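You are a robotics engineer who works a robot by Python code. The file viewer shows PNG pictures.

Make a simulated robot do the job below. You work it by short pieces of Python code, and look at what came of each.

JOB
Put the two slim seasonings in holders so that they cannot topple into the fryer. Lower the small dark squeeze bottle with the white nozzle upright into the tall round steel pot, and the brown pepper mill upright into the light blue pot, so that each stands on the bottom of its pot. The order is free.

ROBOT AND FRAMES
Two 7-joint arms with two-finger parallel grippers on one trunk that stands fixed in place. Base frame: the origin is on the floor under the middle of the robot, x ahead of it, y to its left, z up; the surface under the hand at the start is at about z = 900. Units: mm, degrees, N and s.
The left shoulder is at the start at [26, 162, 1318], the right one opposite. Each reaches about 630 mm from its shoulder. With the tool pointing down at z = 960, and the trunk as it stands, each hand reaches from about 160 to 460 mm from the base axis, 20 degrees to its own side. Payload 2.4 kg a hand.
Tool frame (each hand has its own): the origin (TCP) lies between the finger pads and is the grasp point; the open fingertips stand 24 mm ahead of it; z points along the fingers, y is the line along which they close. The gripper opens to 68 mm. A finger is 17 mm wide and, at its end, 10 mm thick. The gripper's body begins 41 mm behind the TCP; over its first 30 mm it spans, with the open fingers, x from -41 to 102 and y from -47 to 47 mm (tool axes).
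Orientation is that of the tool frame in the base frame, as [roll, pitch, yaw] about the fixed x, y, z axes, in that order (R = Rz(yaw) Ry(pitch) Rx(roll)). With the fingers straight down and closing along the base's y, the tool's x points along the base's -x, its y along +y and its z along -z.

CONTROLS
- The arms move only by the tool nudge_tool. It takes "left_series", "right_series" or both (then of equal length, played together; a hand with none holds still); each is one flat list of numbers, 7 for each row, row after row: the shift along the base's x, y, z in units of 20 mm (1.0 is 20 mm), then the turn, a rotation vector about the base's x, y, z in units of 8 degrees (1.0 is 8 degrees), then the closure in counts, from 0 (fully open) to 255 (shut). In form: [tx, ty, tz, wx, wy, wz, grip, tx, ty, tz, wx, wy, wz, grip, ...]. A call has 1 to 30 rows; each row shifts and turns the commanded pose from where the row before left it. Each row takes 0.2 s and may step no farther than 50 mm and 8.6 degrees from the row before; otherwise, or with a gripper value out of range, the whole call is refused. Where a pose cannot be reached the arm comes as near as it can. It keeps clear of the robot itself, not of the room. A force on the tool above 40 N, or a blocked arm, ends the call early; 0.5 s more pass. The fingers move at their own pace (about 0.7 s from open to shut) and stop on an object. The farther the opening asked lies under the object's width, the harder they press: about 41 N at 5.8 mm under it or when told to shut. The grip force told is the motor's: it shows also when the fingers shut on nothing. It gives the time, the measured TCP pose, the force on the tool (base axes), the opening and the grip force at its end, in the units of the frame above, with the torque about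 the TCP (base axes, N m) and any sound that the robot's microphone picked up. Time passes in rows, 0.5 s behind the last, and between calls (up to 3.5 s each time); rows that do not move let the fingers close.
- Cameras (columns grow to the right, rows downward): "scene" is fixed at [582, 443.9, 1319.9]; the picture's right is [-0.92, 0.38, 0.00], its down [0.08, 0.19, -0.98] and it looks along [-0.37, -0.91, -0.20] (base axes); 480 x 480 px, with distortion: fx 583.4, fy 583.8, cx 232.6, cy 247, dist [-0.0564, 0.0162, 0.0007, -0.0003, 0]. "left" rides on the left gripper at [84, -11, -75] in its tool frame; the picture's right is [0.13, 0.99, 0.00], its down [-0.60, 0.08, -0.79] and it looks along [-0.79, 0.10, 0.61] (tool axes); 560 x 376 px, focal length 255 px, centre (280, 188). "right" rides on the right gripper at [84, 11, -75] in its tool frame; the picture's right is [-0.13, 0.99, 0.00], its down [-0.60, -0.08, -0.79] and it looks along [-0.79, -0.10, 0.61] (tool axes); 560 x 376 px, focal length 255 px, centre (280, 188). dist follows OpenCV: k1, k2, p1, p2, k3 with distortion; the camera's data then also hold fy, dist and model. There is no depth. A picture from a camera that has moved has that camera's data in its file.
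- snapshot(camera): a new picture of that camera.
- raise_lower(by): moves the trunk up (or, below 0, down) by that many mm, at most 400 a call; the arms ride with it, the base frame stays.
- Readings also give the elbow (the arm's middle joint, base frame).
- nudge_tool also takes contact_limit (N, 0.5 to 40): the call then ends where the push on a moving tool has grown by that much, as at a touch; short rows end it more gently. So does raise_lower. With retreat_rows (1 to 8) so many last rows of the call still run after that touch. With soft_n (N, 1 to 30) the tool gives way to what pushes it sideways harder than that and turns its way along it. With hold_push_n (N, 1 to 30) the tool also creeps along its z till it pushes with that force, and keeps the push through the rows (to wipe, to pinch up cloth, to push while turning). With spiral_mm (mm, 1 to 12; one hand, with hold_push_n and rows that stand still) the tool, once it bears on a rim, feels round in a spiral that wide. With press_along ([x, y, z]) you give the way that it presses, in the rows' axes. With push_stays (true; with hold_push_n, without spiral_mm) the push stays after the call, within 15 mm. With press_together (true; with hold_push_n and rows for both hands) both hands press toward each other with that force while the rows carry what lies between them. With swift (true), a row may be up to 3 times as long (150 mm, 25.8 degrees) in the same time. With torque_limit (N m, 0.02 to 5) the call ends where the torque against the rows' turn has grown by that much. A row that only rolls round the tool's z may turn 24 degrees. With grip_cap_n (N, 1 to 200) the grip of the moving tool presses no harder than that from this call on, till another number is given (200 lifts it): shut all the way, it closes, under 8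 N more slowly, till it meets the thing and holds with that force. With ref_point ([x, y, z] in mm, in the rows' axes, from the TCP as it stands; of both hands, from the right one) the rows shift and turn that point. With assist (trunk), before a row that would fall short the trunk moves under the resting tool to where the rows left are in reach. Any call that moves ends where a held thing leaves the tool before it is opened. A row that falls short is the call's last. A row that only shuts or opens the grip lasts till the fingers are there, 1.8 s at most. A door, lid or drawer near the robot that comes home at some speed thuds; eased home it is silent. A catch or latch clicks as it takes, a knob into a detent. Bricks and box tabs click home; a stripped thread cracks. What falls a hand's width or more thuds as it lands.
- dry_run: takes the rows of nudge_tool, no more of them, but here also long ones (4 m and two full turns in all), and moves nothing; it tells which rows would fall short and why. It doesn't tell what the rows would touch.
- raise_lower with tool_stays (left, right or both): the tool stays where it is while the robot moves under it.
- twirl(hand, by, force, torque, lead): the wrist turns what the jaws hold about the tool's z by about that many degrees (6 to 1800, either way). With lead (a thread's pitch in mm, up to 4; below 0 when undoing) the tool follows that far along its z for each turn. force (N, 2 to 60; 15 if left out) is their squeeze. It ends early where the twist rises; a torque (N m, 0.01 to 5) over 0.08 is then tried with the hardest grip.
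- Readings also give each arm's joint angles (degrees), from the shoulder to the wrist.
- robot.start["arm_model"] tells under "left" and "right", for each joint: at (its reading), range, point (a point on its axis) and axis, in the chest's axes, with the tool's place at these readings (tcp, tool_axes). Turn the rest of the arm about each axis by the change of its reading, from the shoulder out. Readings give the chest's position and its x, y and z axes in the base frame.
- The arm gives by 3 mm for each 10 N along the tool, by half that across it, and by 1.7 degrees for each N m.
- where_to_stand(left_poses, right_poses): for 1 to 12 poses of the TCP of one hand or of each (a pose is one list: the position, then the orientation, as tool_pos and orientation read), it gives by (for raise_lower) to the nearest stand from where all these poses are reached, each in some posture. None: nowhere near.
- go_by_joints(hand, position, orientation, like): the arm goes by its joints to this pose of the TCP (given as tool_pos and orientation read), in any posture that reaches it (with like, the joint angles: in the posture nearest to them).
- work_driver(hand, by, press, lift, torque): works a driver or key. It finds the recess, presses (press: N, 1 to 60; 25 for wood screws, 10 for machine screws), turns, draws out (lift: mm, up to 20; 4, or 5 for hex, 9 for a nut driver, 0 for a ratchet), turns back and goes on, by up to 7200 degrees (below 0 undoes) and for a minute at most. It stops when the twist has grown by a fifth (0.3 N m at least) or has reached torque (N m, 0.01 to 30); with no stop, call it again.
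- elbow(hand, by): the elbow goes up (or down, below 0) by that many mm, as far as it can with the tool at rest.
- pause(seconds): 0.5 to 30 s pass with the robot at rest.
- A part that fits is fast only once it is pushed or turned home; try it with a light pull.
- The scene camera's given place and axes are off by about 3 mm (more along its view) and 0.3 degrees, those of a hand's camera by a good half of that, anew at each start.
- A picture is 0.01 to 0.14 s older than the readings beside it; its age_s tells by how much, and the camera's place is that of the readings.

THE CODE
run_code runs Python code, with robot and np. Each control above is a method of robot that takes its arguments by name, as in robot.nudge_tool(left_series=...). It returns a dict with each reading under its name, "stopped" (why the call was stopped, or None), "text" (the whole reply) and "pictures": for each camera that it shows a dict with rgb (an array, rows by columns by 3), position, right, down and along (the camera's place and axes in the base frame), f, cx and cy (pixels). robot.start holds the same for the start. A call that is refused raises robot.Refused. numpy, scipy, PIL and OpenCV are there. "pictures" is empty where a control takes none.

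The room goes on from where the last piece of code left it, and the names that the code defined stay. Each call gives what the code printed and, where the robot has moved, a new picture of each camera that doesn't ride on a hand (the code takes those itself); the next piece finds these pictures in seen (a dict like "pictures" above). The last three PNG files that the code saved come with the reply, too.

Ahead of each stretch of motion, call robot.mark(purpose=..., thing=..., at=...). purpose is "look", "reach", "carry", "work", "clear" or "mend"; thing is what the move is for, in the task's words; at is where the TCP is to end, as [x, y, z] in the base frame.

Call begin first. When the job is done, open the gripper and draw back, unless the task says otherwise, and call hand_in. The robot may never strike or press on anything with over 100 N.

Request:
begin()

```text
The code runs in /workdir/runs/start0.
time_s: 0.0
left_tool_pos: [376.6, -36.8, 1327.0]
left_orientation: [179.9, 0.1, -179.9]
left_wrist_force: [0.3, 0.3, -0.7]
left_wrist_torque: [0.01, 0.04, 0.02]
left_finger_gap: 68.1
left_grasp_force: 0.0
left_joint angles: [108.8, -2.8, -69.8, 53.5, 93.2, -115.4, 60.2]
left_elbow: [250.4, 124.1, 1399.6]
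right_tool_pos: [301.1, -358.8, 1268.3]
right_orientation: [179.9, 0.1, -180.0]
right_wrist_force: [-0.9, -0.1, 0.0]
right_wrist_torque: [0.04, 0.0, 0.0]
right_finger_gap: 68.0
right_grasp_force: 0.0
right_joint angles: [-13.9, 113.2, 22.1, 94.0, 112.5, -93.5, 12.3]
right_elbow: [78.4, -375.5, 1414.2]
trunk travel left (down, up): [-531.0, 318.0]
chest position: [10.8, -3.6, 1318.9]
chest axes: [[0.9996, 0.0005, -0.0267], [-0.0004, 1.0, 0.0025], [0.0267, -0.0025, 0.9996]]
at 0 s; pictures: scene
```

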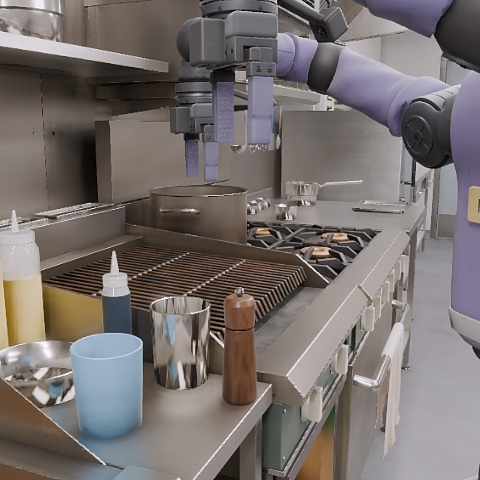

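```python
from PIL import Image
import cv2
def save(p,name,s=2):
    im=Image.fromarray(p['rgb']); im=im.resize((im.width*s,im.height*s),Image.LANCZOS); im.save(name)
print(robot.start.keys())
print(robot.start['arm_model'])
P={}
for c in ['scene','left','right']:
    r=robot.snapshot(camera=c)
    P[c]=r['pictures'][c]
    print({k:v for k,v in P[c].items() if k!='rgb'})
    save(P[c],c+'.png',3 if c=='scene' else 2)
```

```text
dict_keys(['stopped', 'text', 'time_s', 'left_tool_pos', 'left_orientation', 'left_wrist_force', 'left_wrist_torque', 'left_finger_gap', 'left_grasp_force', 'left_joint angles', 'left_elbow', 'right_tool_pos', 'right_orientation', 'right_wrist_force', 'right_wrist_torque', 'right_finger_gap', 'right_grasp_force', 'right_joint angles', 'right_elbow', 'trunk travel left (down, up)', 'chest position', 'chest axes', 'pictures', 'arm_model'])
{'left': {'at': [108.78, -2.84, -69.85, 53.46, 93.24, -115.42, 60.15], 'range': [[-66.0, 170.0], [-23.0, 147.0], [-147.0, 147.0], [2.0, 144.0], [-164.0, 164.0], [-115.0, 115.0], [-172.0, 172.0]], 'point': [[14.4, 104.5, 0.0], [14.4, 165.6, -0.2], [82.2, 162.1, 23.2], [236.2, 129.4, 85.9], [289.4, 87.7, 119.3], [354.9, -29.6, 186.2], [356.6, -29.8, 131.2]], 'axis': [[-0.0001, -1.0, 0.0025], [-0.3259, 0.0024, 0.9454], [-0.9442, 0.0488, -0.3256], [0.2898, -0.3464, -0.8922], [-0.4366, 0.7817, -0.4453], [-0.8667, -0.4981, -0.0246], [-0.0303, 0.0033, 0.9995]], 'slides': [False, False, False, False, False, False, False], 'tcp': [360.0, -30.2, 20.3], 'tool_axes': [[-0.9995, -0.0005, -0.0303], [-0.0004, 1.0, -0.0033], [0.0303, -0.0033, -0.9995]]}, 'right': {'at': [-13.88, 113.18, 22.05, 94.03, 112.52, -93.46, 12.27], 'range': [[-66.0, 170.0], [-23.0, 147.0], [-147.0, 147.0], [2.0, 144.0], [-164.0, 164.0], [-115.0, 115.0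], [-172.0, 172.0]], 'point': [[14.4, -97.7, 0.5], [14.4, -158.9, 0.7], [21.1, -224.8, 28.3], [62.3, -374.7, 95.8], [135.3, -383.4, 112.3], [281.4, -351.5, 125.7], [283.1, -351.8, 70.7]], 'axis': [[-0.0001, -1.0, 0.0025], [-0.9718, 0.0007, 0.2358], [0.0928, -0.9183, 0.3849], [-0.1639, 0.3672, 0.9156], [0.9732, 0.2121, 0.0891], [0.2119, -0.9772, 0.0115], [0.0307, -0.0051, -0.9995]], 'slides': [False, False, False, False, False, False, False], 'tcp': [286.5, -352.4, -40.2], 'tool_axes': [[-0.9995, 0.0003, -0.0307], [0.0004, 1.0, -0.0051], [0.0307, -0.0051, -0.9995]]}}
{'position': array([ 582. ,  443.9, 1319.9]), 'right': array([-0.9248,  0.3805,  0.    ]), 'down': array([ 0.077 ,  0.1873, -0.9793]), 'along': array([-0.3726, -0.9056, -0.2025]), 'f': 583.4, 'cx': 232.6, 'cy': 247.0, 'fy': 583.8, 'dist': array([-0.0564,  0.0162,  0.0007, -0.0003,  0.    ]), 'model': 'radial', 'age_s': 0.054}
{'position': array([ 293.1,  -49.9, 1404. ]), 'right': array([-0.1297,  0.9916,  0.001 ]), 'down': array([0.6036, 0.0782, 0.7935]), 'along': array([ 0.7867,  0.1035, -0.6086]), 'f': 254.9, 'cx': 280.0, 'cy': 188.0, 'age_s': 0.041}
{'position': array([ 217.6, -348.1, 1341.6]), 'right': array([1.282e-01, 9.917e-01, 3.000e-04]), 'down': array([ 0.6038, -0.0782,  0.7933]), 'along': array([ 0.7868, -0.1015, -0.6088]), 'f': 254.9, 'cx': 280.0, 'cy': 188.0, 'age_s': 0.038}
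at 0 s; pictures: scene.png, left.png, right.png
```

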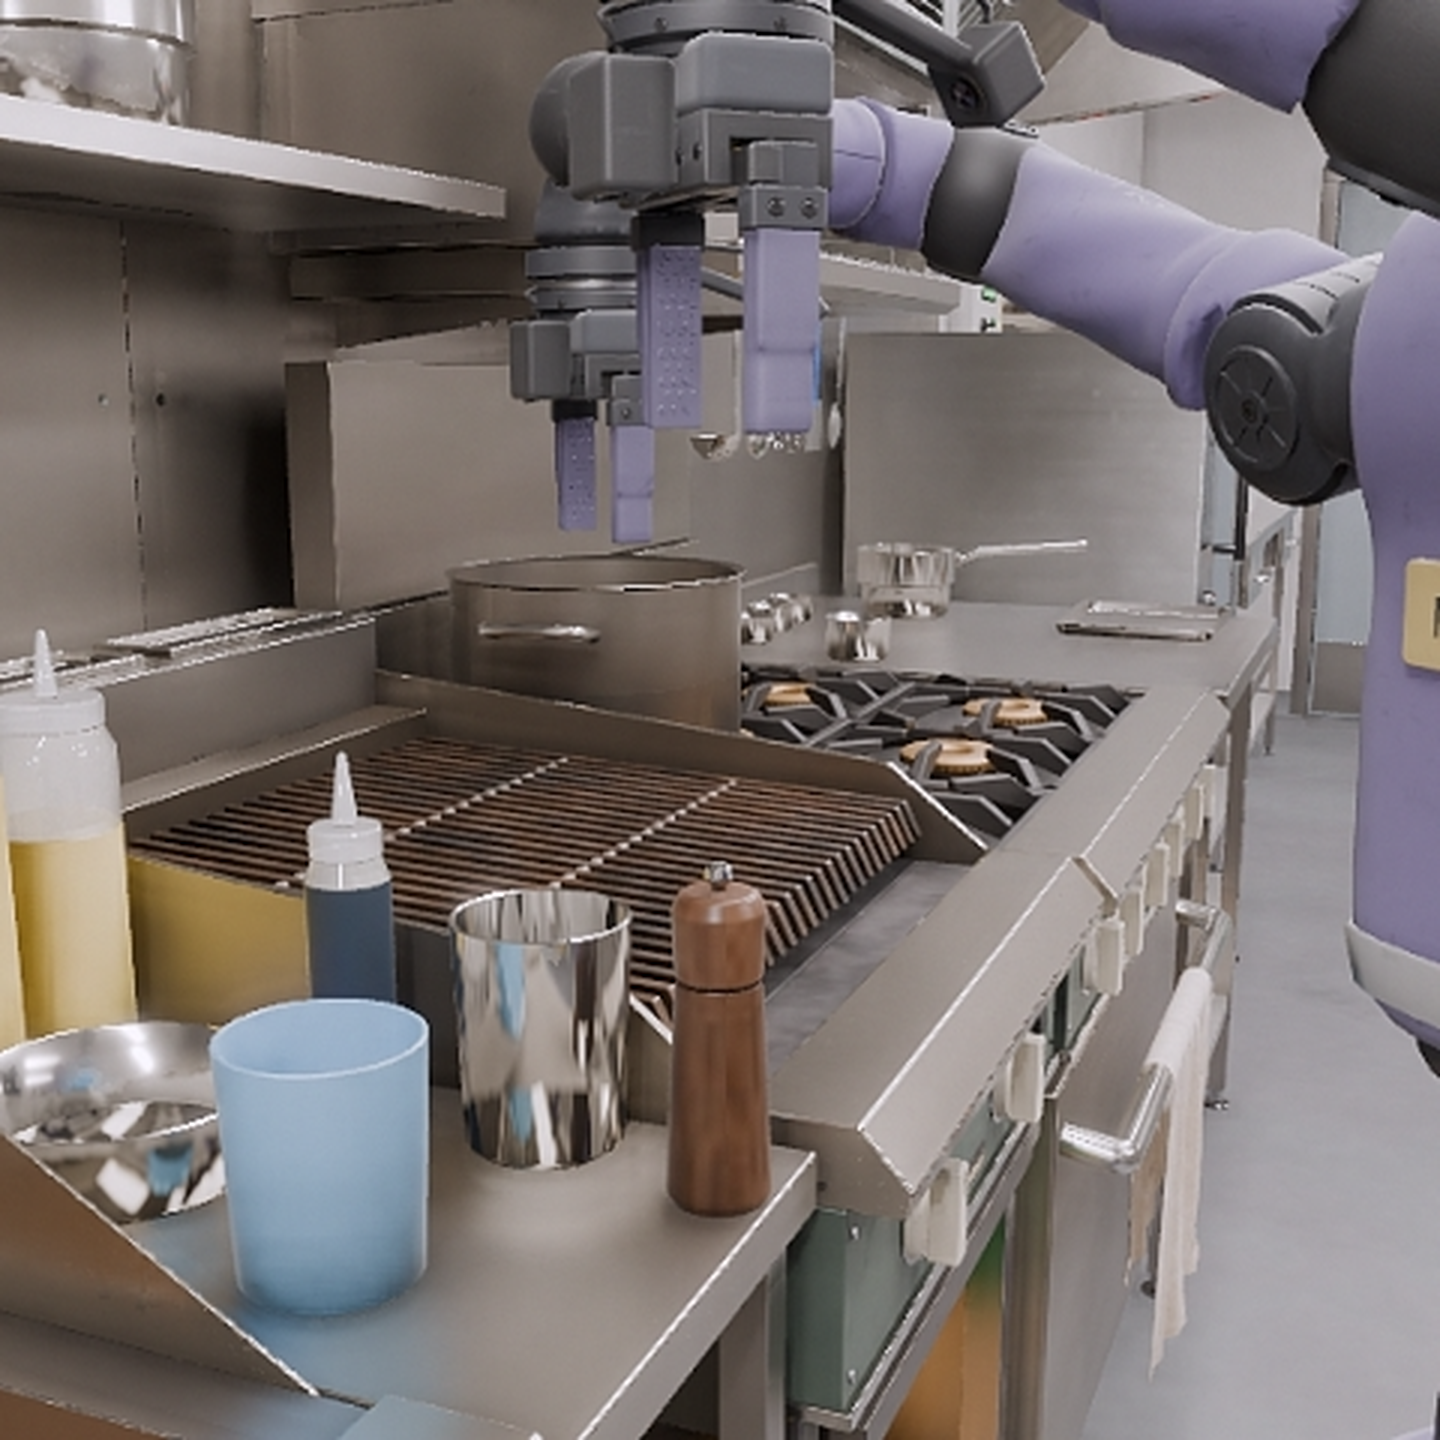

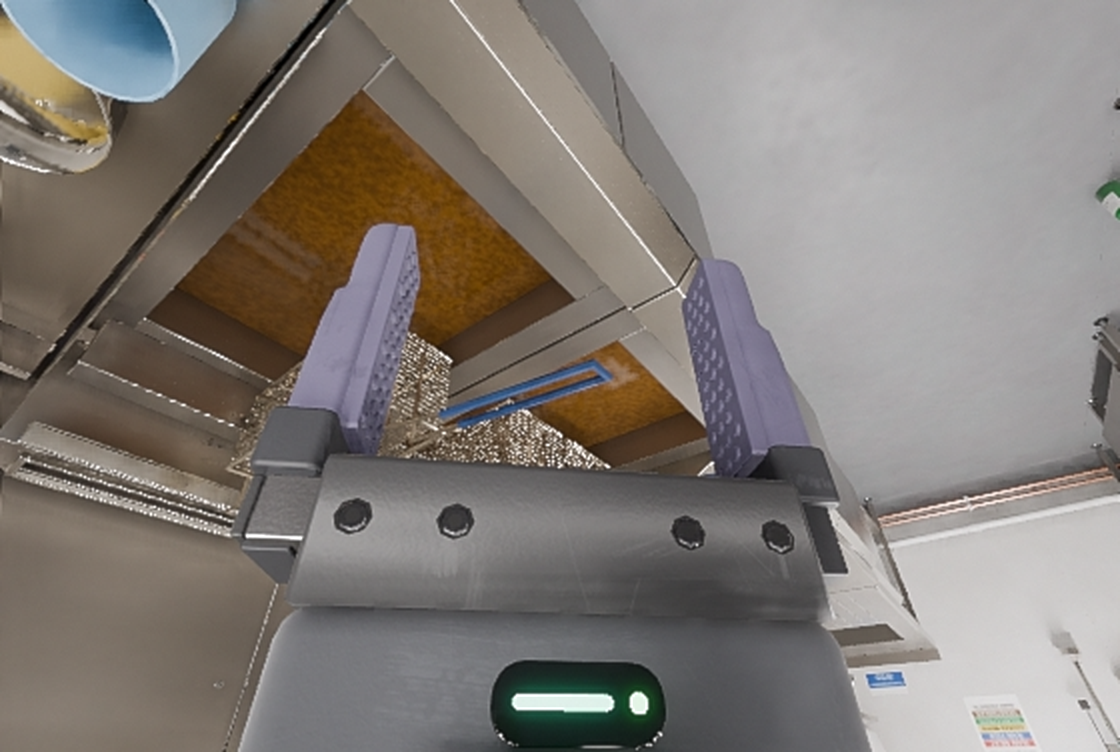

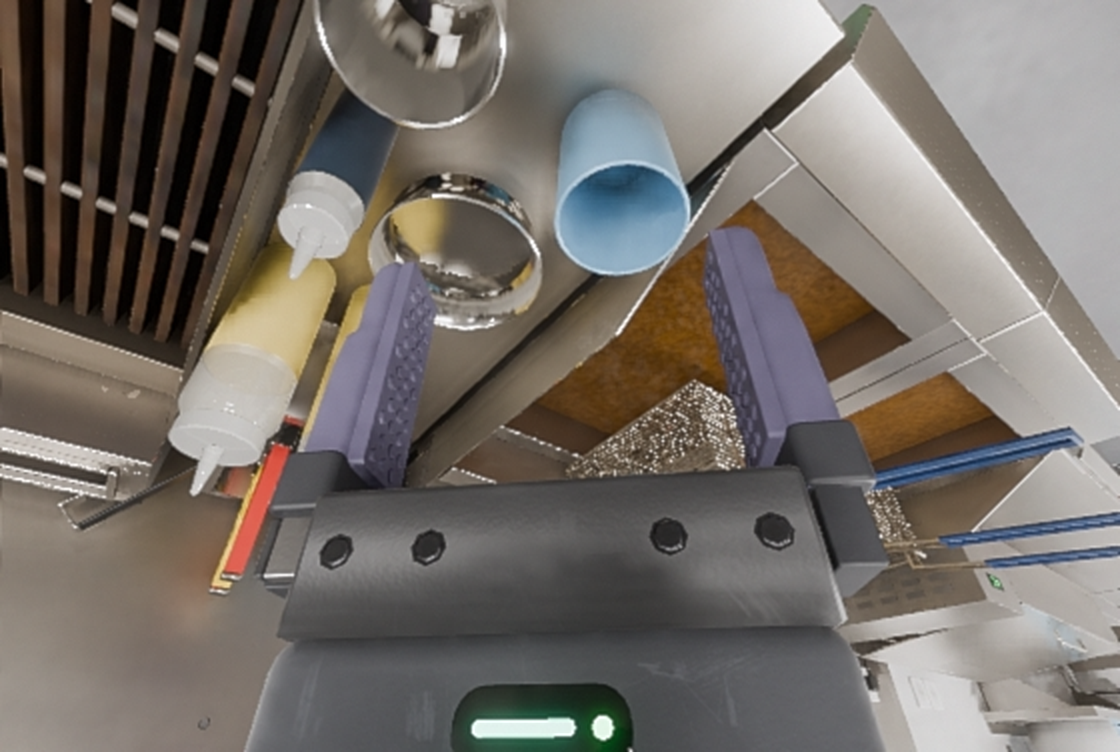

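```python
from PIL import ImageDraw
def ray(p,u,v):
    if 'dist' in p:
        K=np.array([[p['f'],0,p['cx']],[0,p['fy'],p['cy']],[0,0,1.]])
        x,y=cv2.undistortPoints(np.array([[[u,v]]],float),K,np.array(p['dist']))[0,0]
    else:
        x=(u-p['cx'])/p['f'];y=(v-p['cy'])/p['f']
    d=x*np.array(p['right'])+y*np.array(p['down'])+np.array(p['along'])
    return np.array(p['position'],float),d/np.linalg.norm(d)
def proj(p,X):
    X=np.atleast_2d(np.array(X,float))-p['position']
    z=X@p['along'];x=X@p['right']/z;y=X@p['down']/z
    if 'dist' in p:
        k1,k2,p1,p2,k3=p['dist'];r2=x*x+y*y;k=1+k1*r2+k2*r2**2+k3*r2**3
        x,y=x*k+2*p1*x*y+p2*(r2+2*x*x),y*k+p1*(r2+2*y*y)+2*p2*x*y
    return np.c_[p['f']*x+p['cx'],p.get('fy',p['f'])*y+p['cy']]
def tri(obs):
    A=np.zeros((3,3));b=np.zeros(3);R=[ray(*o) for o in obs]
    for o,d in R:
        M=np.eye(3)-np.outer(d,d);A+=M;b+=M@o
    X=np.linalg.solve(A,b)
    return X.round(1),[round(float(np.linalg.norm(np.cross(X-o,d))),1) for o,d in R]
def onz(p,u,v,z):
    o,d=ray(p,u,v);return (o+d*(z-o[2])/d[2]).round(1)
def crop(p,box,name,s=6,lines=None,grid=10):
    x0,y0,x1,y1=box
    im=Image.fromarray(p['rgb']).crop(box).resize(((x1-x0)*s,(y1-y0)*s),Image.BICUBIC)
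    d=ImageDraw.Draw(im)
    if grid:
        for x in range((x0+grid-1)//grid*grid,x1,grid):
            d.line([((x-x0+.5)*s,0),((x-x0+.5)*s,8)],fill='red');d.text(((x-x0+.5)*s+2,8),str(x),fill='red')
        for y in range((y0+grid-1)//grid*grid,y1,grid):
            d.line([(0,(y-y0+.5)*s),(8,(y-y0+.5)*s)],fill='red');d.text((10,(y-y0+.5)*s-5),str(y),fill='red')
    for L in lines or []:
        uv=proj(p,L);uv=(uv-[x0,y0]+.5)*s
        for a in uv: d.ellipse([a[0]-1,a[1]-1,a[0]+1,a[1]+1],fill=(0,255,0))
    im.save(name)
S,Lc,Rc=P['scene'],P['left'],P['right']
print('nozzle',tri([(S,341.5/3-.5,753/3-.5),(Rc,293/2-.5,278/2-.5)]))
print('big nozzle',tri([(S,41/3-.5,630/3-.5),(Rc,194/2-.5,494/2-.5)]))
crop(S,(60,240,280,450),'a.png',6)
crop(Rc,(120,0,360,180),'b.png',6)
crop(Lc,(0,0,200,130),'c.png',6)
```

```text
nozzle (array([ 399.9, -531.7, 1112.2]), [1.0, 1.0])
big nozzle (array([ 552.9, -683.2, 1171.2]), [1.3, 1.3])
at 0 s; pictures: a.png, b.png, c.png
```

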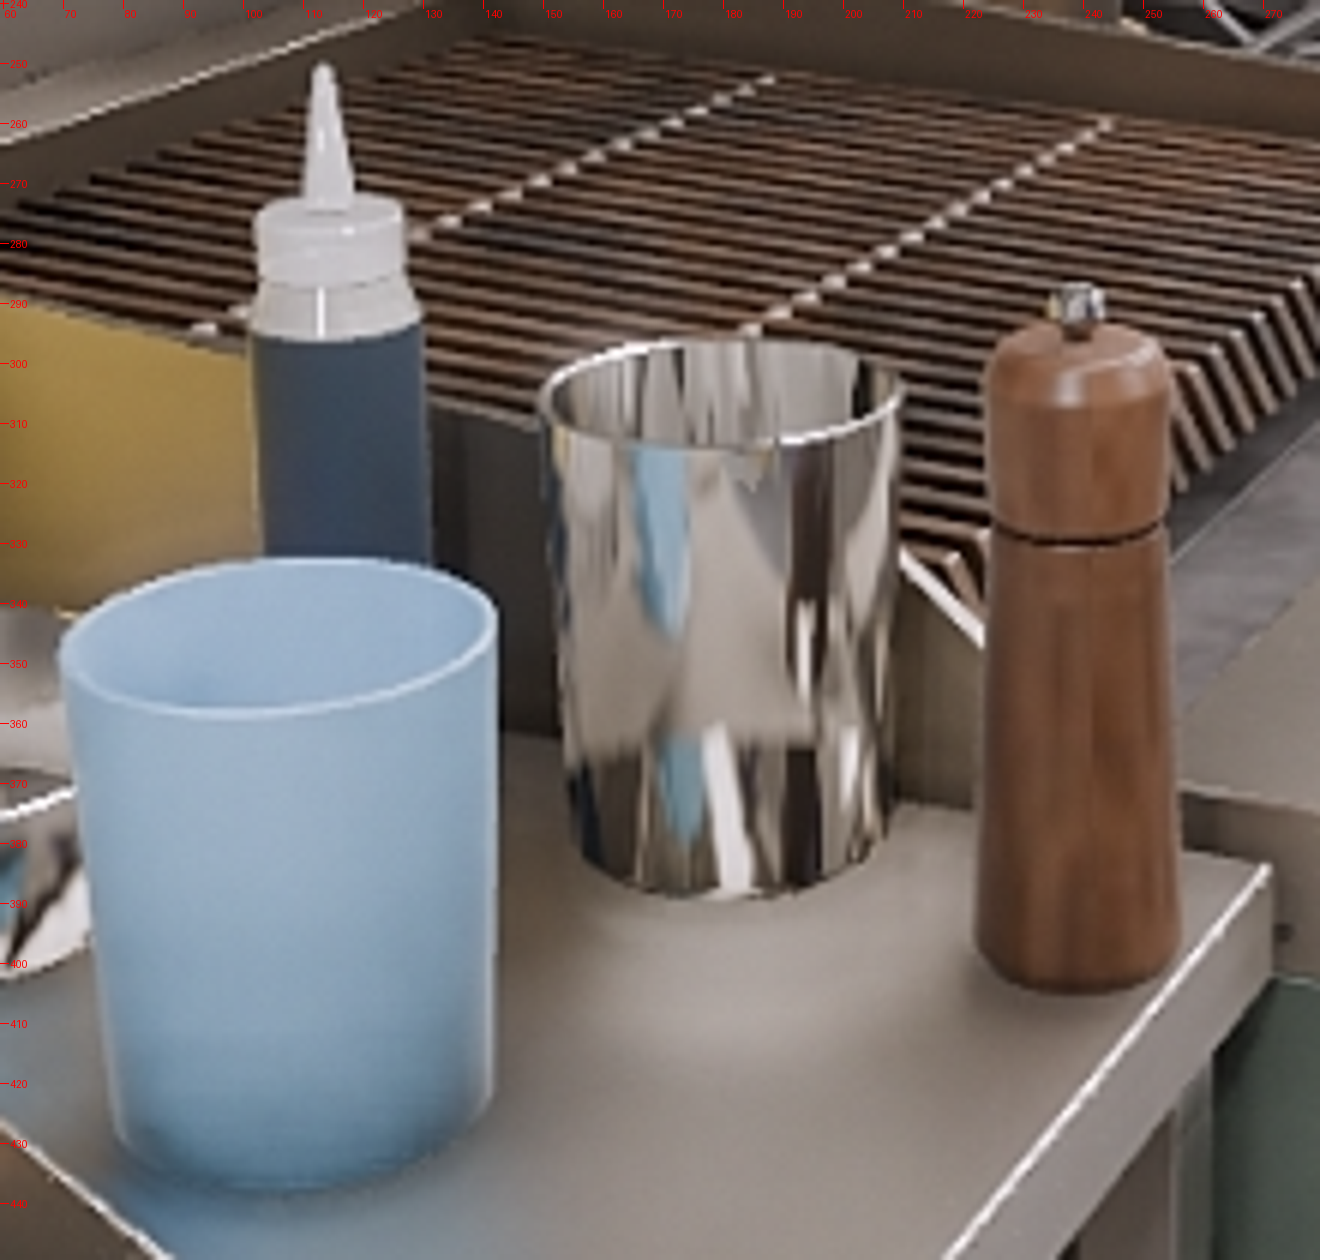

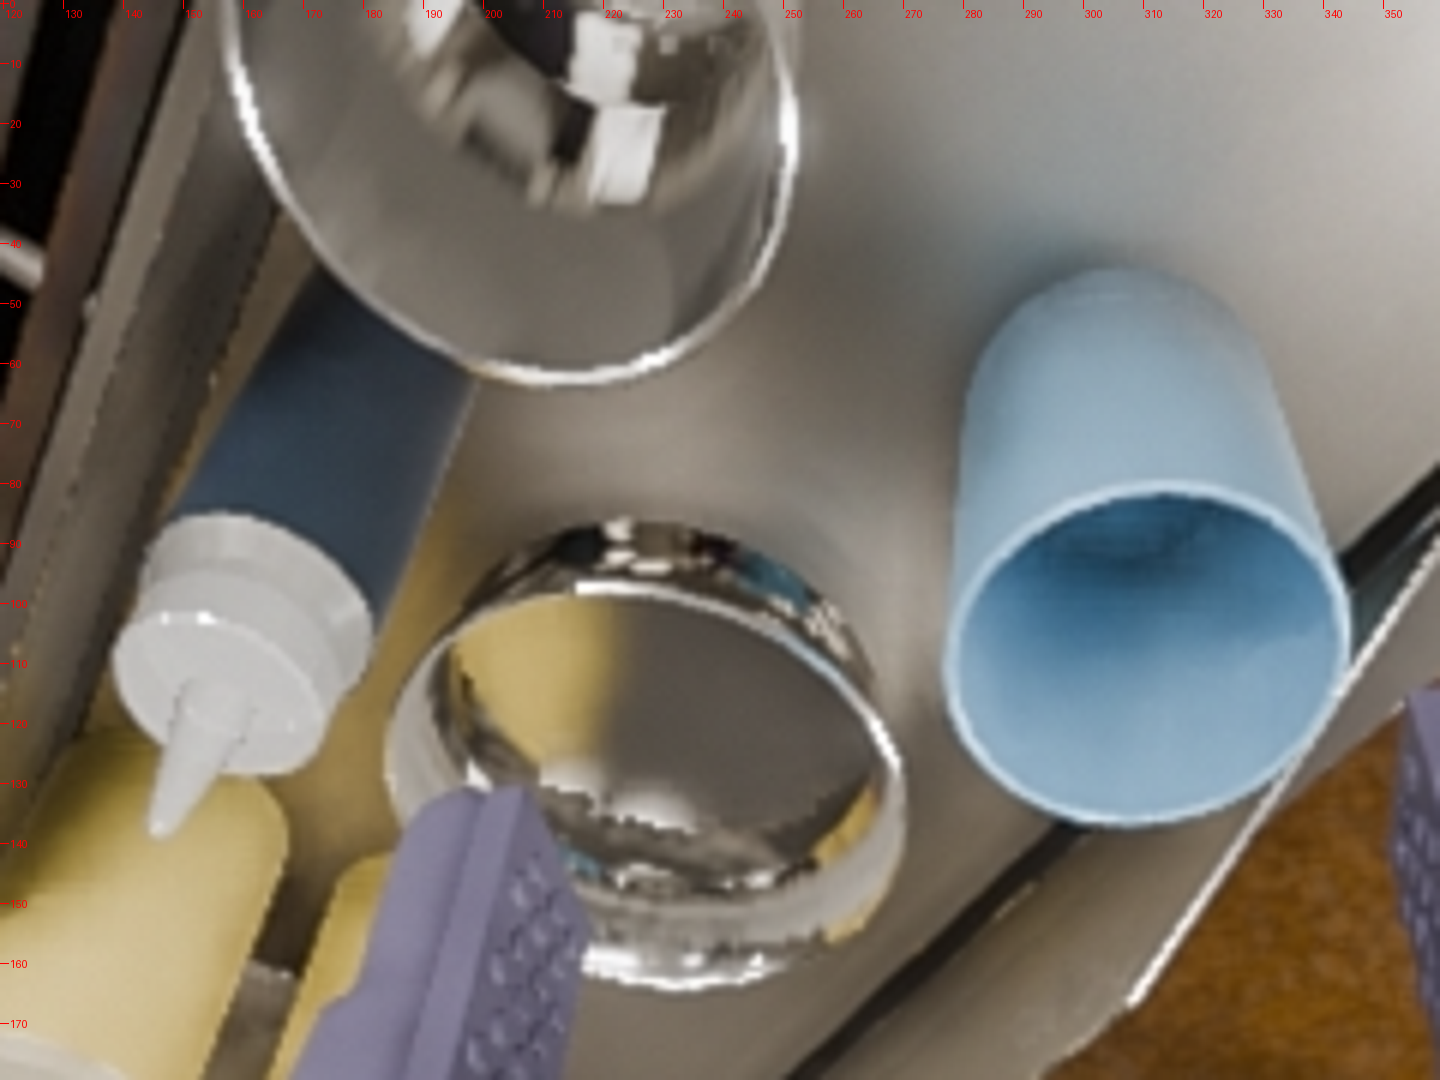

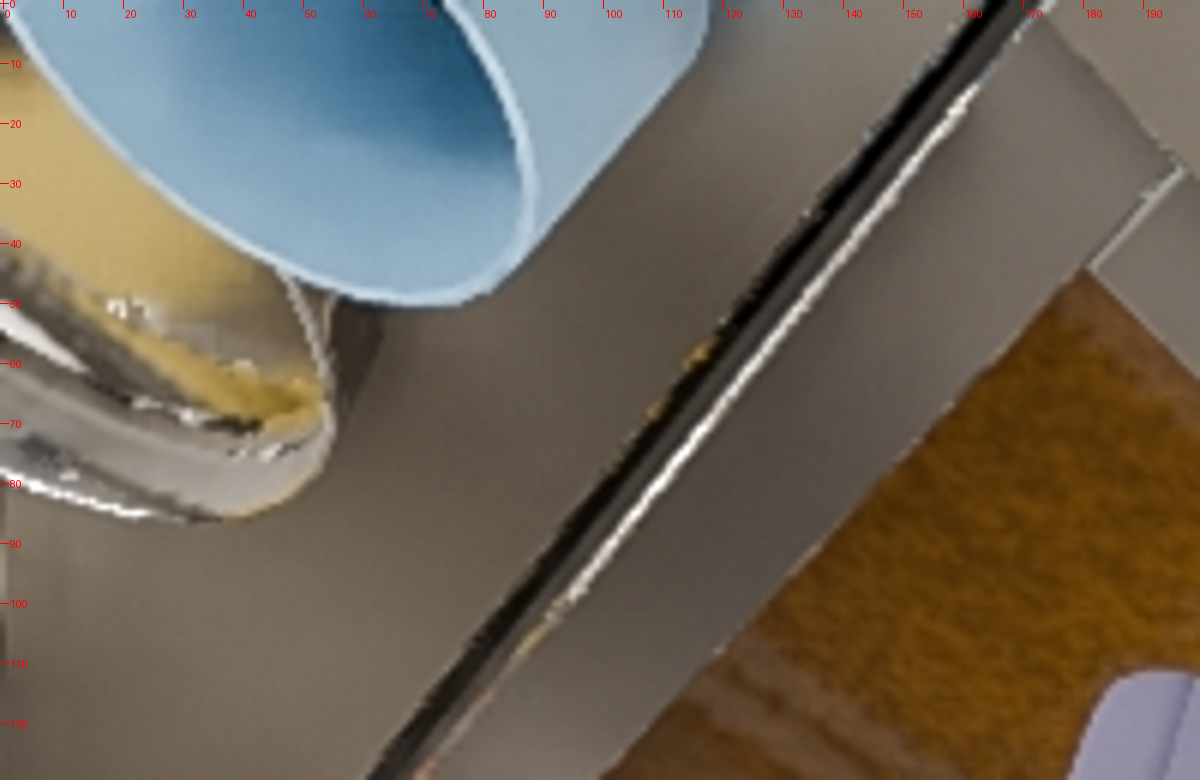

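```python
from scipy.optimize import least_squares
def cp(pts,x0,y0,s=6): return [(x0+a/s-.5,y0+b/s-.5) for a,b in pts]
def circ(c,r,n=90):
    t=np.linspace(0,2*np.pi,n,endpoint=False);return np.c_[c[0]+r*np.cos(t),c[1]+r*np.sin(t),np.full(n,c[2])]
def fitcirc(obs,x0):
    def f(x):
        res=[]
        for p,pts in obs:
            uv=proj(p,circ(x[:3],x[3],720))
            for q in pts:
                i=np.argmin(np.linalg.norm(uv-q,axis=1));t=uv[(i+1)%720]-uv[i-1];t/=np.linalg.norm(t)
                e=q-uv[i];res.append(t[0]*e[1]-t[1]*e[0])
        return res
    r=least_squares(f,x0,diff_step=1e-4);return r.x.round(1),np.sqrt(np.mean(r.fun**2)).round(2)
bS=cp([(63,660),(100,697),(160,712),(230,715),(320,707),(400,686),(460,657),(494,618),(470,586),(400,565),(320,559),(230,568),(150,592),(90,625)],60,240)
bR=cp([(950,665),(975,590),(1050,520),(1160,486),(1250,507),(1320,572),(1346,645),(1320,720),(1240,793),(1130,822),(1040,803),(975,745)],120,0)
bL=cp([(10,15),(70,100),(160,190),(280,265),(420,300),(500,275),(530,195),(505,95),(455,10)],0,0)
sS=cp([(545,402),(580,430),(650,445),(730,447),(800,440),(870,418),(903,388),(870,362),(800,345),(720,340),(640,347),(575,372)],60,240)
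sR=cp([(230,20),(243,105),(280,200),(350,295),(440,355),(570,378),(660,358),(750,285),(788,170),(785,90),(765,10)],120,0)
print('blue',fitcirc([(S,bS),(Rc,bR),(Lc,bL)],[430,-330,1020,45]))
print('blue SR',fitcirc([(S,bS),(Rc,bR)],[430,-330,1020,45]))
print('blue RL',fitcirc([(Rc,bR),(Lc,bL)],[430,-330,1020,45]))
print('steel',fitcirc([(S,sS),(Rc,sR)],[300,-430,1020,45]))
for z in (890,900,910):
    print(z,'mill bottom front',onz(S,*cp([(1078,994)],60,240)[0],z),'blue',onz(S,*cp([(300,1190)],60,240)[0],z),'steel',onz(S,*cp([(730,898)],60,240)[0],z),'blueR',onz(Rc,*cp([(1120,266)],120,0)[0],z))
print('cap top',tri([(S,*cp([(330,212)],60,240)[0]),(Rc,*cp([(218,692)],120,0)[0])]))
print('tip',tri([(S,*cp([(323,65)],60,240)[0]),(Rc,*cp([(161,833)],120,0)[0])]))
```

```text
blue (array([ 452.9, -334.2, 1021.5,   48.4]), np.float64(0.81))
blue SR (array([ 452.9, -333.1, 1021.3,   48.4]), np.float64(0.58))
blue RL (array([ 451.2, -333.4, 1024.3,   48.1]), np.float64(0.57))
steel (array([ 311.8, -440.5, 1032.5,   48.4]), np.float64(0.53))
890 mill bottom front [ 249.9 -336.   890. ] blue [ 458.6 -313.4  890. ] steel [ 317.3 -425.7  890. ] blueR [ 413.4 -329.1  890. ]
900 mill bottom front [ 257.6 -317.8  900. ] blue [ 461.5 -295.8  900. ] steel [ 323.4 -405.4  900. ] blueR [ 409.1 -329.5  900. ]
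910 mill bottom front [ 265.3 -299.7  910. ] blue [ 464.4 -278.2  910. ] steel [ 329.6 -385.2  910. ] blueR [ 404.7 -329.9  910. ]
cap top (array([ 399. , -532.5, 1068.8]), [1.6, 1.6])
tip (array([ 399.8, -531.2, 1112.4]), [1.3, 1.3])
at 0 s; pictures: none, as the robot has not moved
```

```python
from scipy.spatial.transform import Rotation as Rot, Slerp
def onaxis(p,u,v,c):
    o,d=ray(p,u,v);n=np.array([c[0]-o[0],c[1]-o[1],0]);n/=np.linalg.norm(n)
    t=((np.array([c[0],c[1],0])-o)@n)/(d@n);X=o+t*d
    return round(float(np.cross(n,X-[c[0],c[1],0])[2]),1),round(float(X[2]),1)
mill=(251.7,-331.8);bot=(399.5,-532)
for n,q in dict(knob=(1078,285),top=(1078,340),headL=(985,390),headR=(1172,385),grooveL=(990,525),grooveR=(1166,520),botL=(974,945),botR=(1183,940)).items():
    print('mill',n,onaxis(S,*cp([q],60,240)[0],mill))
for n,q in dict(tip=(323,63),capTL=(255,218),capTR=(403,208),capBL=(259,275),capBR=(406,266),shL=(247,325),shR=(424,315),bodyL=(260,555),bodyR=(435,555)).items():
    print('bottle',n,onaxis(S,*cp([q],60,240)[0],bot))
def ori(tilt,az):
    return Rot.from_euler('z',az,degrees=True)*Rot.from_euler('y',-tilt,degrees=True)*Rot.from_euler('xyz',[180,0,180],degrees=True)
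def pose(p,tilt,az): return [float(x) for x in list(p)+list(ori(tilt,az).as_euler('xyz',degrees=True))]
def longrows(p0,R0,wps,g=0):
    rows=[];p=np.array(p0,float);R=R0
    for q,Q in wps:
        rows+=list((np.array(q)-p)/20)+list((Q*R.inv()).as_rotvec(degrees=True)/8)+[g];p=np.array(q,float);R=Q
    return [float(x) for x in rows]
p0=np.array(robot.start['right_tool_pos']);R0=Rot.from_euler('xyz',robot.start['right_orientation'],degrees=True)
for tm,tb in ((20,35),(15,30)):
    wps=[((232,-325,1120),ori(tm,-20)),((250,-331,1048),ori(tm,-20)),((250,-331,1195),ori(tm,-20)),((450,-333,1195),ori(tm,-20)),((450,-333,1050),ori(tm,-20)),((425,-325,1125),ori(tm,-20)),((365,-497,1135),ori(tb,-45)),((395,-528,1067),ori(tb,-45)),((395,-528,1220),ori(tb,-45)),((308,-436,1220),ori(tb,-45)),((308,-436,1069),ori(tb,-45)),((270,-400,1150),ori(tb,-45))]
    r=robot.dry_run(right_series=longrows(p0,R0,wps));print(r['text'])
```

```text
mill knob (0.5, 1084.5)
mill top (0.4, 1070.2)
mill headL (23.8, 1057.1)
mill headR (-23.2, 1058.5)
mill grooveL (22.6, 1021.4)
mill grooveR (-22.0, 1022.9)
mill botL (27.1, 906.1)
mill botR (-27.3, 907.8)
bottle tip (1.0, 1113.8)
bottle capTL (22.0, 1069.4)
bottle capTR (-19.9, 1070.2)
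bottle capBL (21.6, 1052.5)
bottle capBR (-20.1, 1052.9)
bottle shL (25.7, 1037.9)
bottle shR (-24.7, 1037.9)
bottle bodyL (25.2, 968.1)
bottle bodyR (-25.2, 964.5)
every row is in reach
every row is in reach
at 0 s; pictures: scene
```

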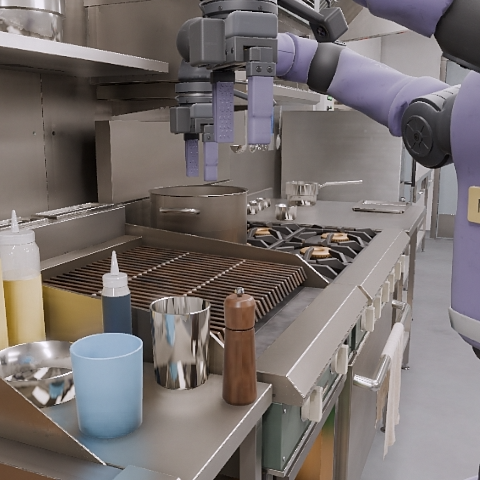

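```python
from scipy.interpolate import CubicSpline
last=robot.start
def cur():
    return np.array(last['right_tool_pos'],float),Rot.from_euler('xyz',last['right_orientation'],degrees=True)
def path(wps,g,speed=150,blend=30,wspeed=30,n=None):
    # polyline with rounded corners, eased in and out; g: count or function of progress
    p,R=cur();ps=[p]+[np.array(w[0],float) for w in wps];Rs=[R]
    for w in wps: Rs.append(w[1] if w[1] is not None else Rs[-1])
    seg=[max(np.linalg.norm(ps[i+1]-ps[i]),(Rs[i+1]*Rs[i].inv()).magnitude()*57.3*speed/wspeed,1e-3) for i in range(len(wps))]
    s=np.r_[0,np.cumsum(seg)];sl=Slerp(s,Rot.concatenate(Rs));ps=np.array(ps)
    def at(u):
        b=min(blend,u,s[-1]-u);uu=np.clip(u+np.linspace(-b,b,21),0,s[-1])
        return np.array([np.interp(uu,s,ps[:,k]).mean() for k in range(3)]),sl(uu).mean()
    n=n or min(30,int(np.ceil(s[-1]/(speed*.2)))+2)
    w=np.minimum(1,np.minimum(np.arange(1,n+1),np.arange(n,0,-1))/3.);u=np.cumsum(w)/w.sum()
    rows=[]
    for x in u:
        q,Q=at(min(x,1)*s[-1])
        rows+=list((q-p)/20)+list((Q*R.inv()).as_rotvec(degrees=True)/8)+[g(x) if callable(g) else g];p,R=q,Q
    return [float(x) for x in rows]
def go(rows,**k):
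    global last
    r=robot.nudge_tool(right_series=rows,**k);last=r
    print('\n'.join(l for l in r['text'].split('\n') if not l.startswith('left_')));print('stopped',r['stopped'])
    return r
def snap(c='right',s=2):
    p=robot.snapshot(camera=c)['pictures'][c];save(p,c+'.png',s);return p
robot.mark(purpose='reach',thing='brown pepper mill',at=[249,-331,1049])
r=go(path([((241,-328,1122),ori(20,-20))],0))
R1=snap()
```

```text
time_s: 2.6
right_tool_pos: [239.2, -326.6, 1123.2]
right_orientation: [-180.0, 19.8, 160.2]
right_wrist_force: [-0.2, -0.4, -0.2]
right_wrist_torque: [-0.02, 0.0, 0.0]
right_finger_gap: 68.0
right_grasp_force: 0.1
right_joint angles: [-28.0, 55.9, 36.7, 137.6, 56.9, -98.1, 40.8]
right_elbow: [-16.5, -369.7, 1203.0]
right joints allow a turn about the tool's z of: [140.0, -220.0]
trunk travel left (down, up): [-531.0, 318.0]
chest position: [10.7, -3.0, 1319.3]
chest axes: [[0.9997, 0.0, -0.0259], [0.0, 1.0, 0.0023], [0.0259, -0.0023, 0.9997]]
stopped None
at 3 s; pictures: scene, right.png
```

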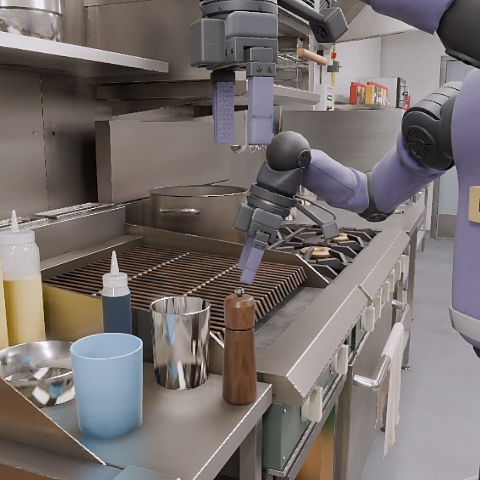

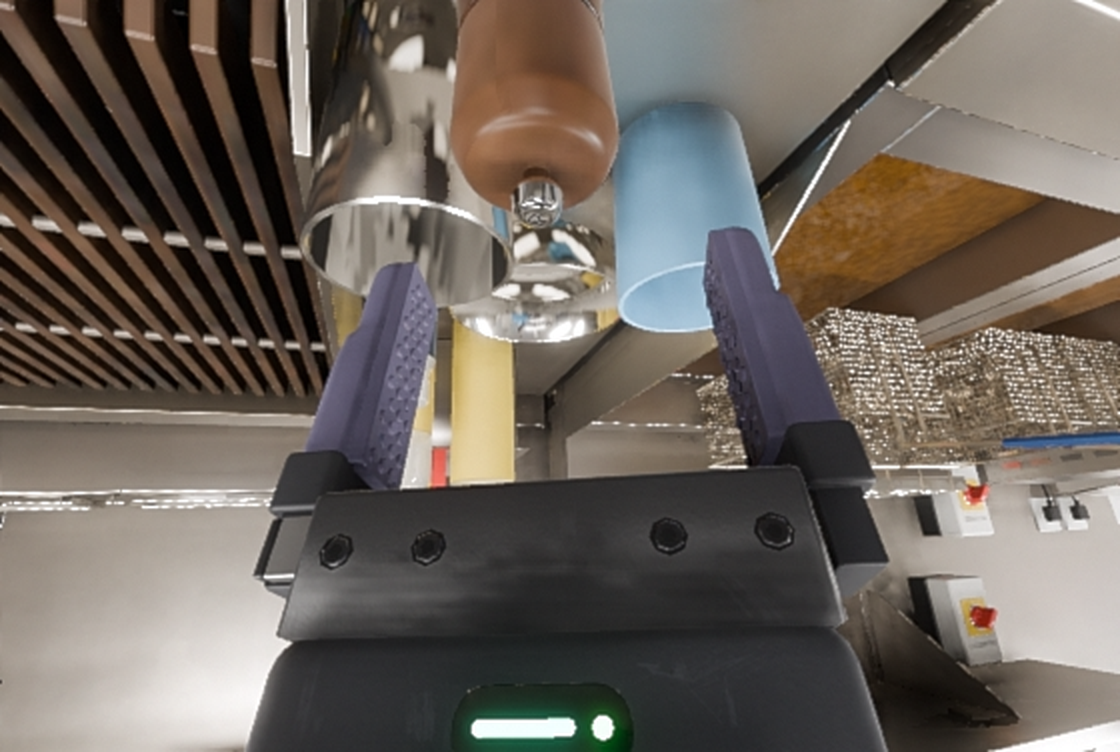

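```python
print('knob',tri([(S,*cp([(1078,303)],60,240)[0]),(R1,537/2-.5,203/2-.5)]))
k,_=tri([(S,*cp([(1078,303)],60,240)[0]),(R1,537/2-.5,203/2-.5)])
crop(R1,(140,0,400,190),'a.png',5,lines=[circ((k[0],k[1],1057),23),circ((k[0],k[1],1021),22),circ((452.5,-333.5,1022),48.4),circ((452.5,-333.5,902),47),circ((311.8,-440.5,1032.5),48.4)])
S1=seen['scene'];p,R=cur()
tips=[p+R.apply([x,y,z]) for x in(-8.5,8.5) for y in (34,44,-34) for z in (24,0)]
crop(S1,(200,170,350,330),'b.png',7,lines=[np.array(tips)])
```

```text
knob (array([ 249.4, -336.6, 1077.2]), [1.3, 1.3])
at 3 s; pictures: a.png, b.png
```

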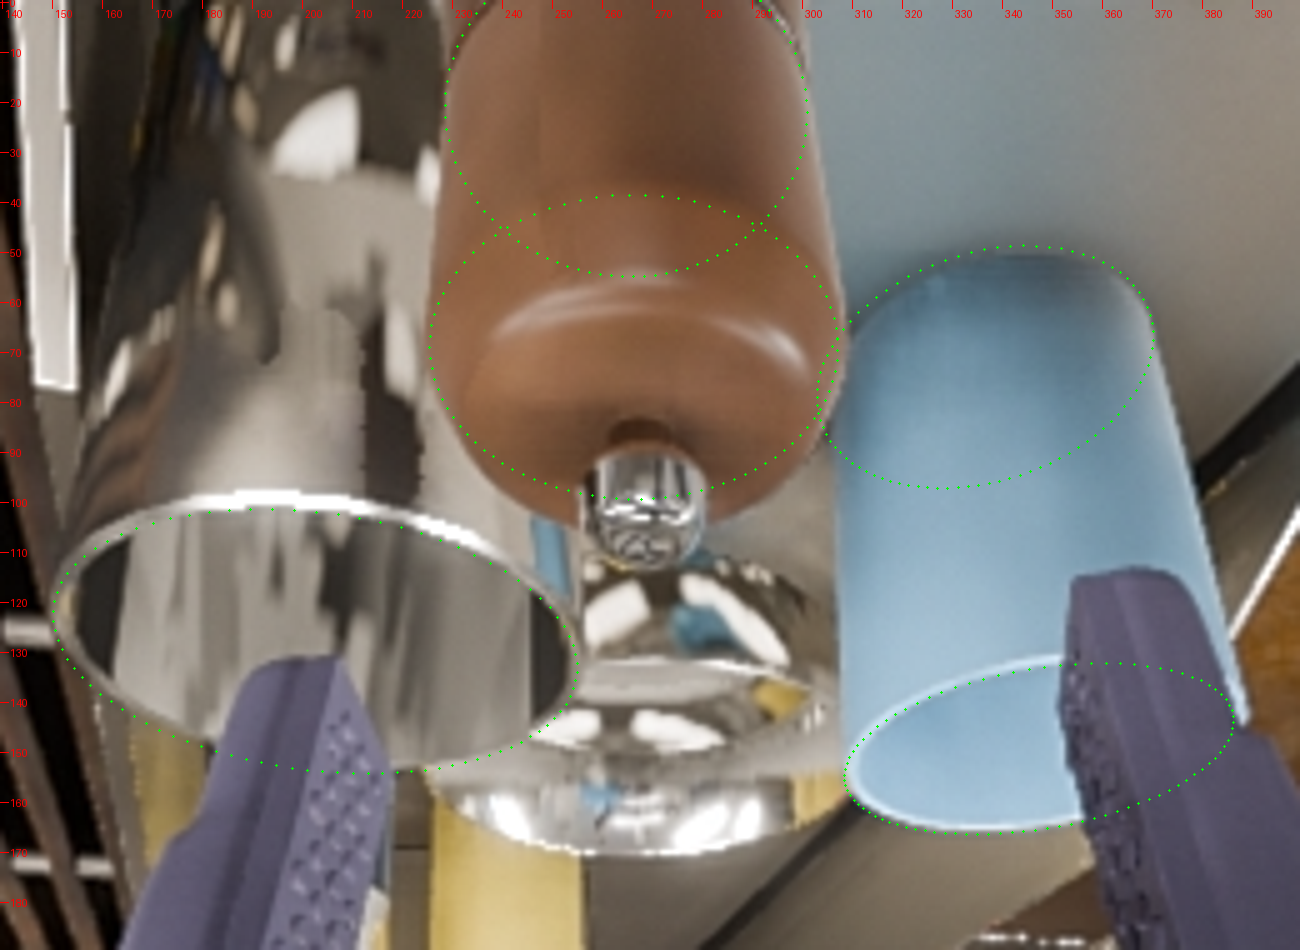

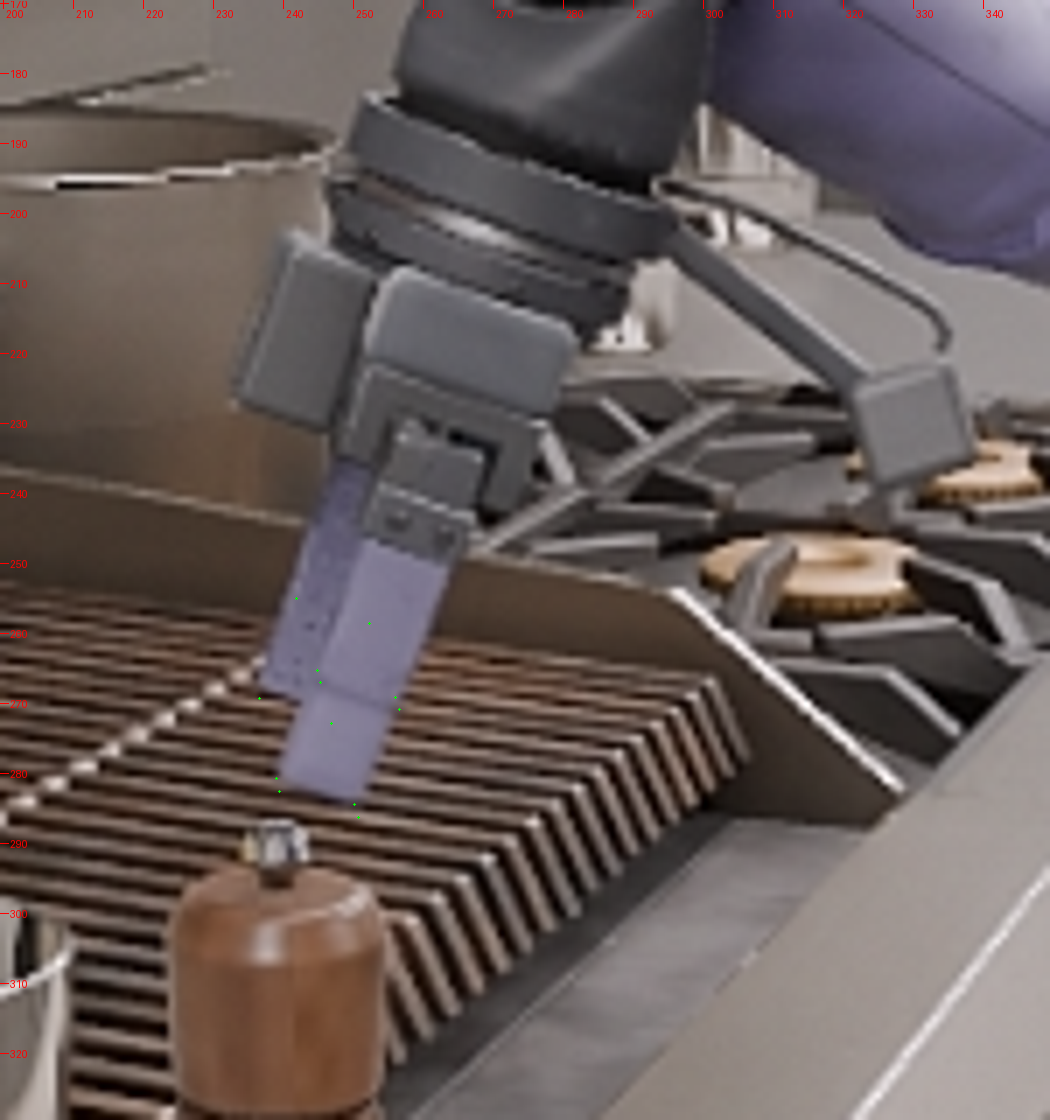

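```python
tgt=np.array([246.8,-335.4,1046.5])
rows=path([((241.5,-333.5,1095),ori(20,-20)),(tgt,None)],0,speed=90,blend=20)
r=go(rows)
if not r['stopped'] and np.linalg.norm(cur()[0]-tgt)<3.5 and np.linalg.norm(r['right_wrist_force'])<3:
    r=go([0,0,0,0,0,0,255],grip_cap_n=30)
R2=snap();S2=snap('scene');crop(S2,(150,220,350,420),'b.png',5)
```

```text
time_s: 4.4
right_tool_pos: [246.7, -335.2, 1045.3]
right_orientation: [-180.0, 19.9, 159.7]
right_wrist_force: [-0.1, 0.2, -0.7]
right_wrist_torque: [-0.04, 0.0, 0.01]
right_finger_gap: 68.0
right_grasp_force: 0.1
right_joint angles: [-29.6, 50.5, 22.6, 127.3, 43.0, -82.7, 36.2]
right_elbow: [-27.9, -352.9, 1183.5]
right joints allow a turn about the tool's z of: [310.0, -230.0]
trunk travel left (down, up): [-531.0, 318.0]
chest position: [10.7, -2.9, 1319.3]
chest axes: [[0.9997, 0.0001, -0.0258], [0.0, 1.0, 0.0023], [0.0258, -0.0023, 0.9997]]
stopped None
time_s: 6.0
right_tool_pos: [247.0, -334.7, 1045.4]
right_orientation: [-179.9, 19.9, 159.7]
right_wrist_force: [1.0, 1.0, -0.3]
right_mean force: [0.07, -0.01, 0.2]
right_wrist_torque: [0.16, -0.04, 0.0]
right_finger_gap: 46.9
right_grasp_force: 24.1
right_joint angles: [-29.4, 50.6, 22.4, 127.3, 42.9, -82.9, 36.4]
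right_elbow: [-28.6, -353.1, 1179.6]
right joints allow a turn about the tool's z of: [310.0, -230.0]
trunk travel left (down, up): [-531.0, 318.0]
chest position: [10.7, -2.8, 1319.3]
chest axes: [[0.9997, 0.0001, -0.0258], [0.0, 1.0, 0.0022], [0.0258, -0.0022, 0.9997]]
stopped None
at 6 s; pictures: scene, right.png, scene.png, b.png
```

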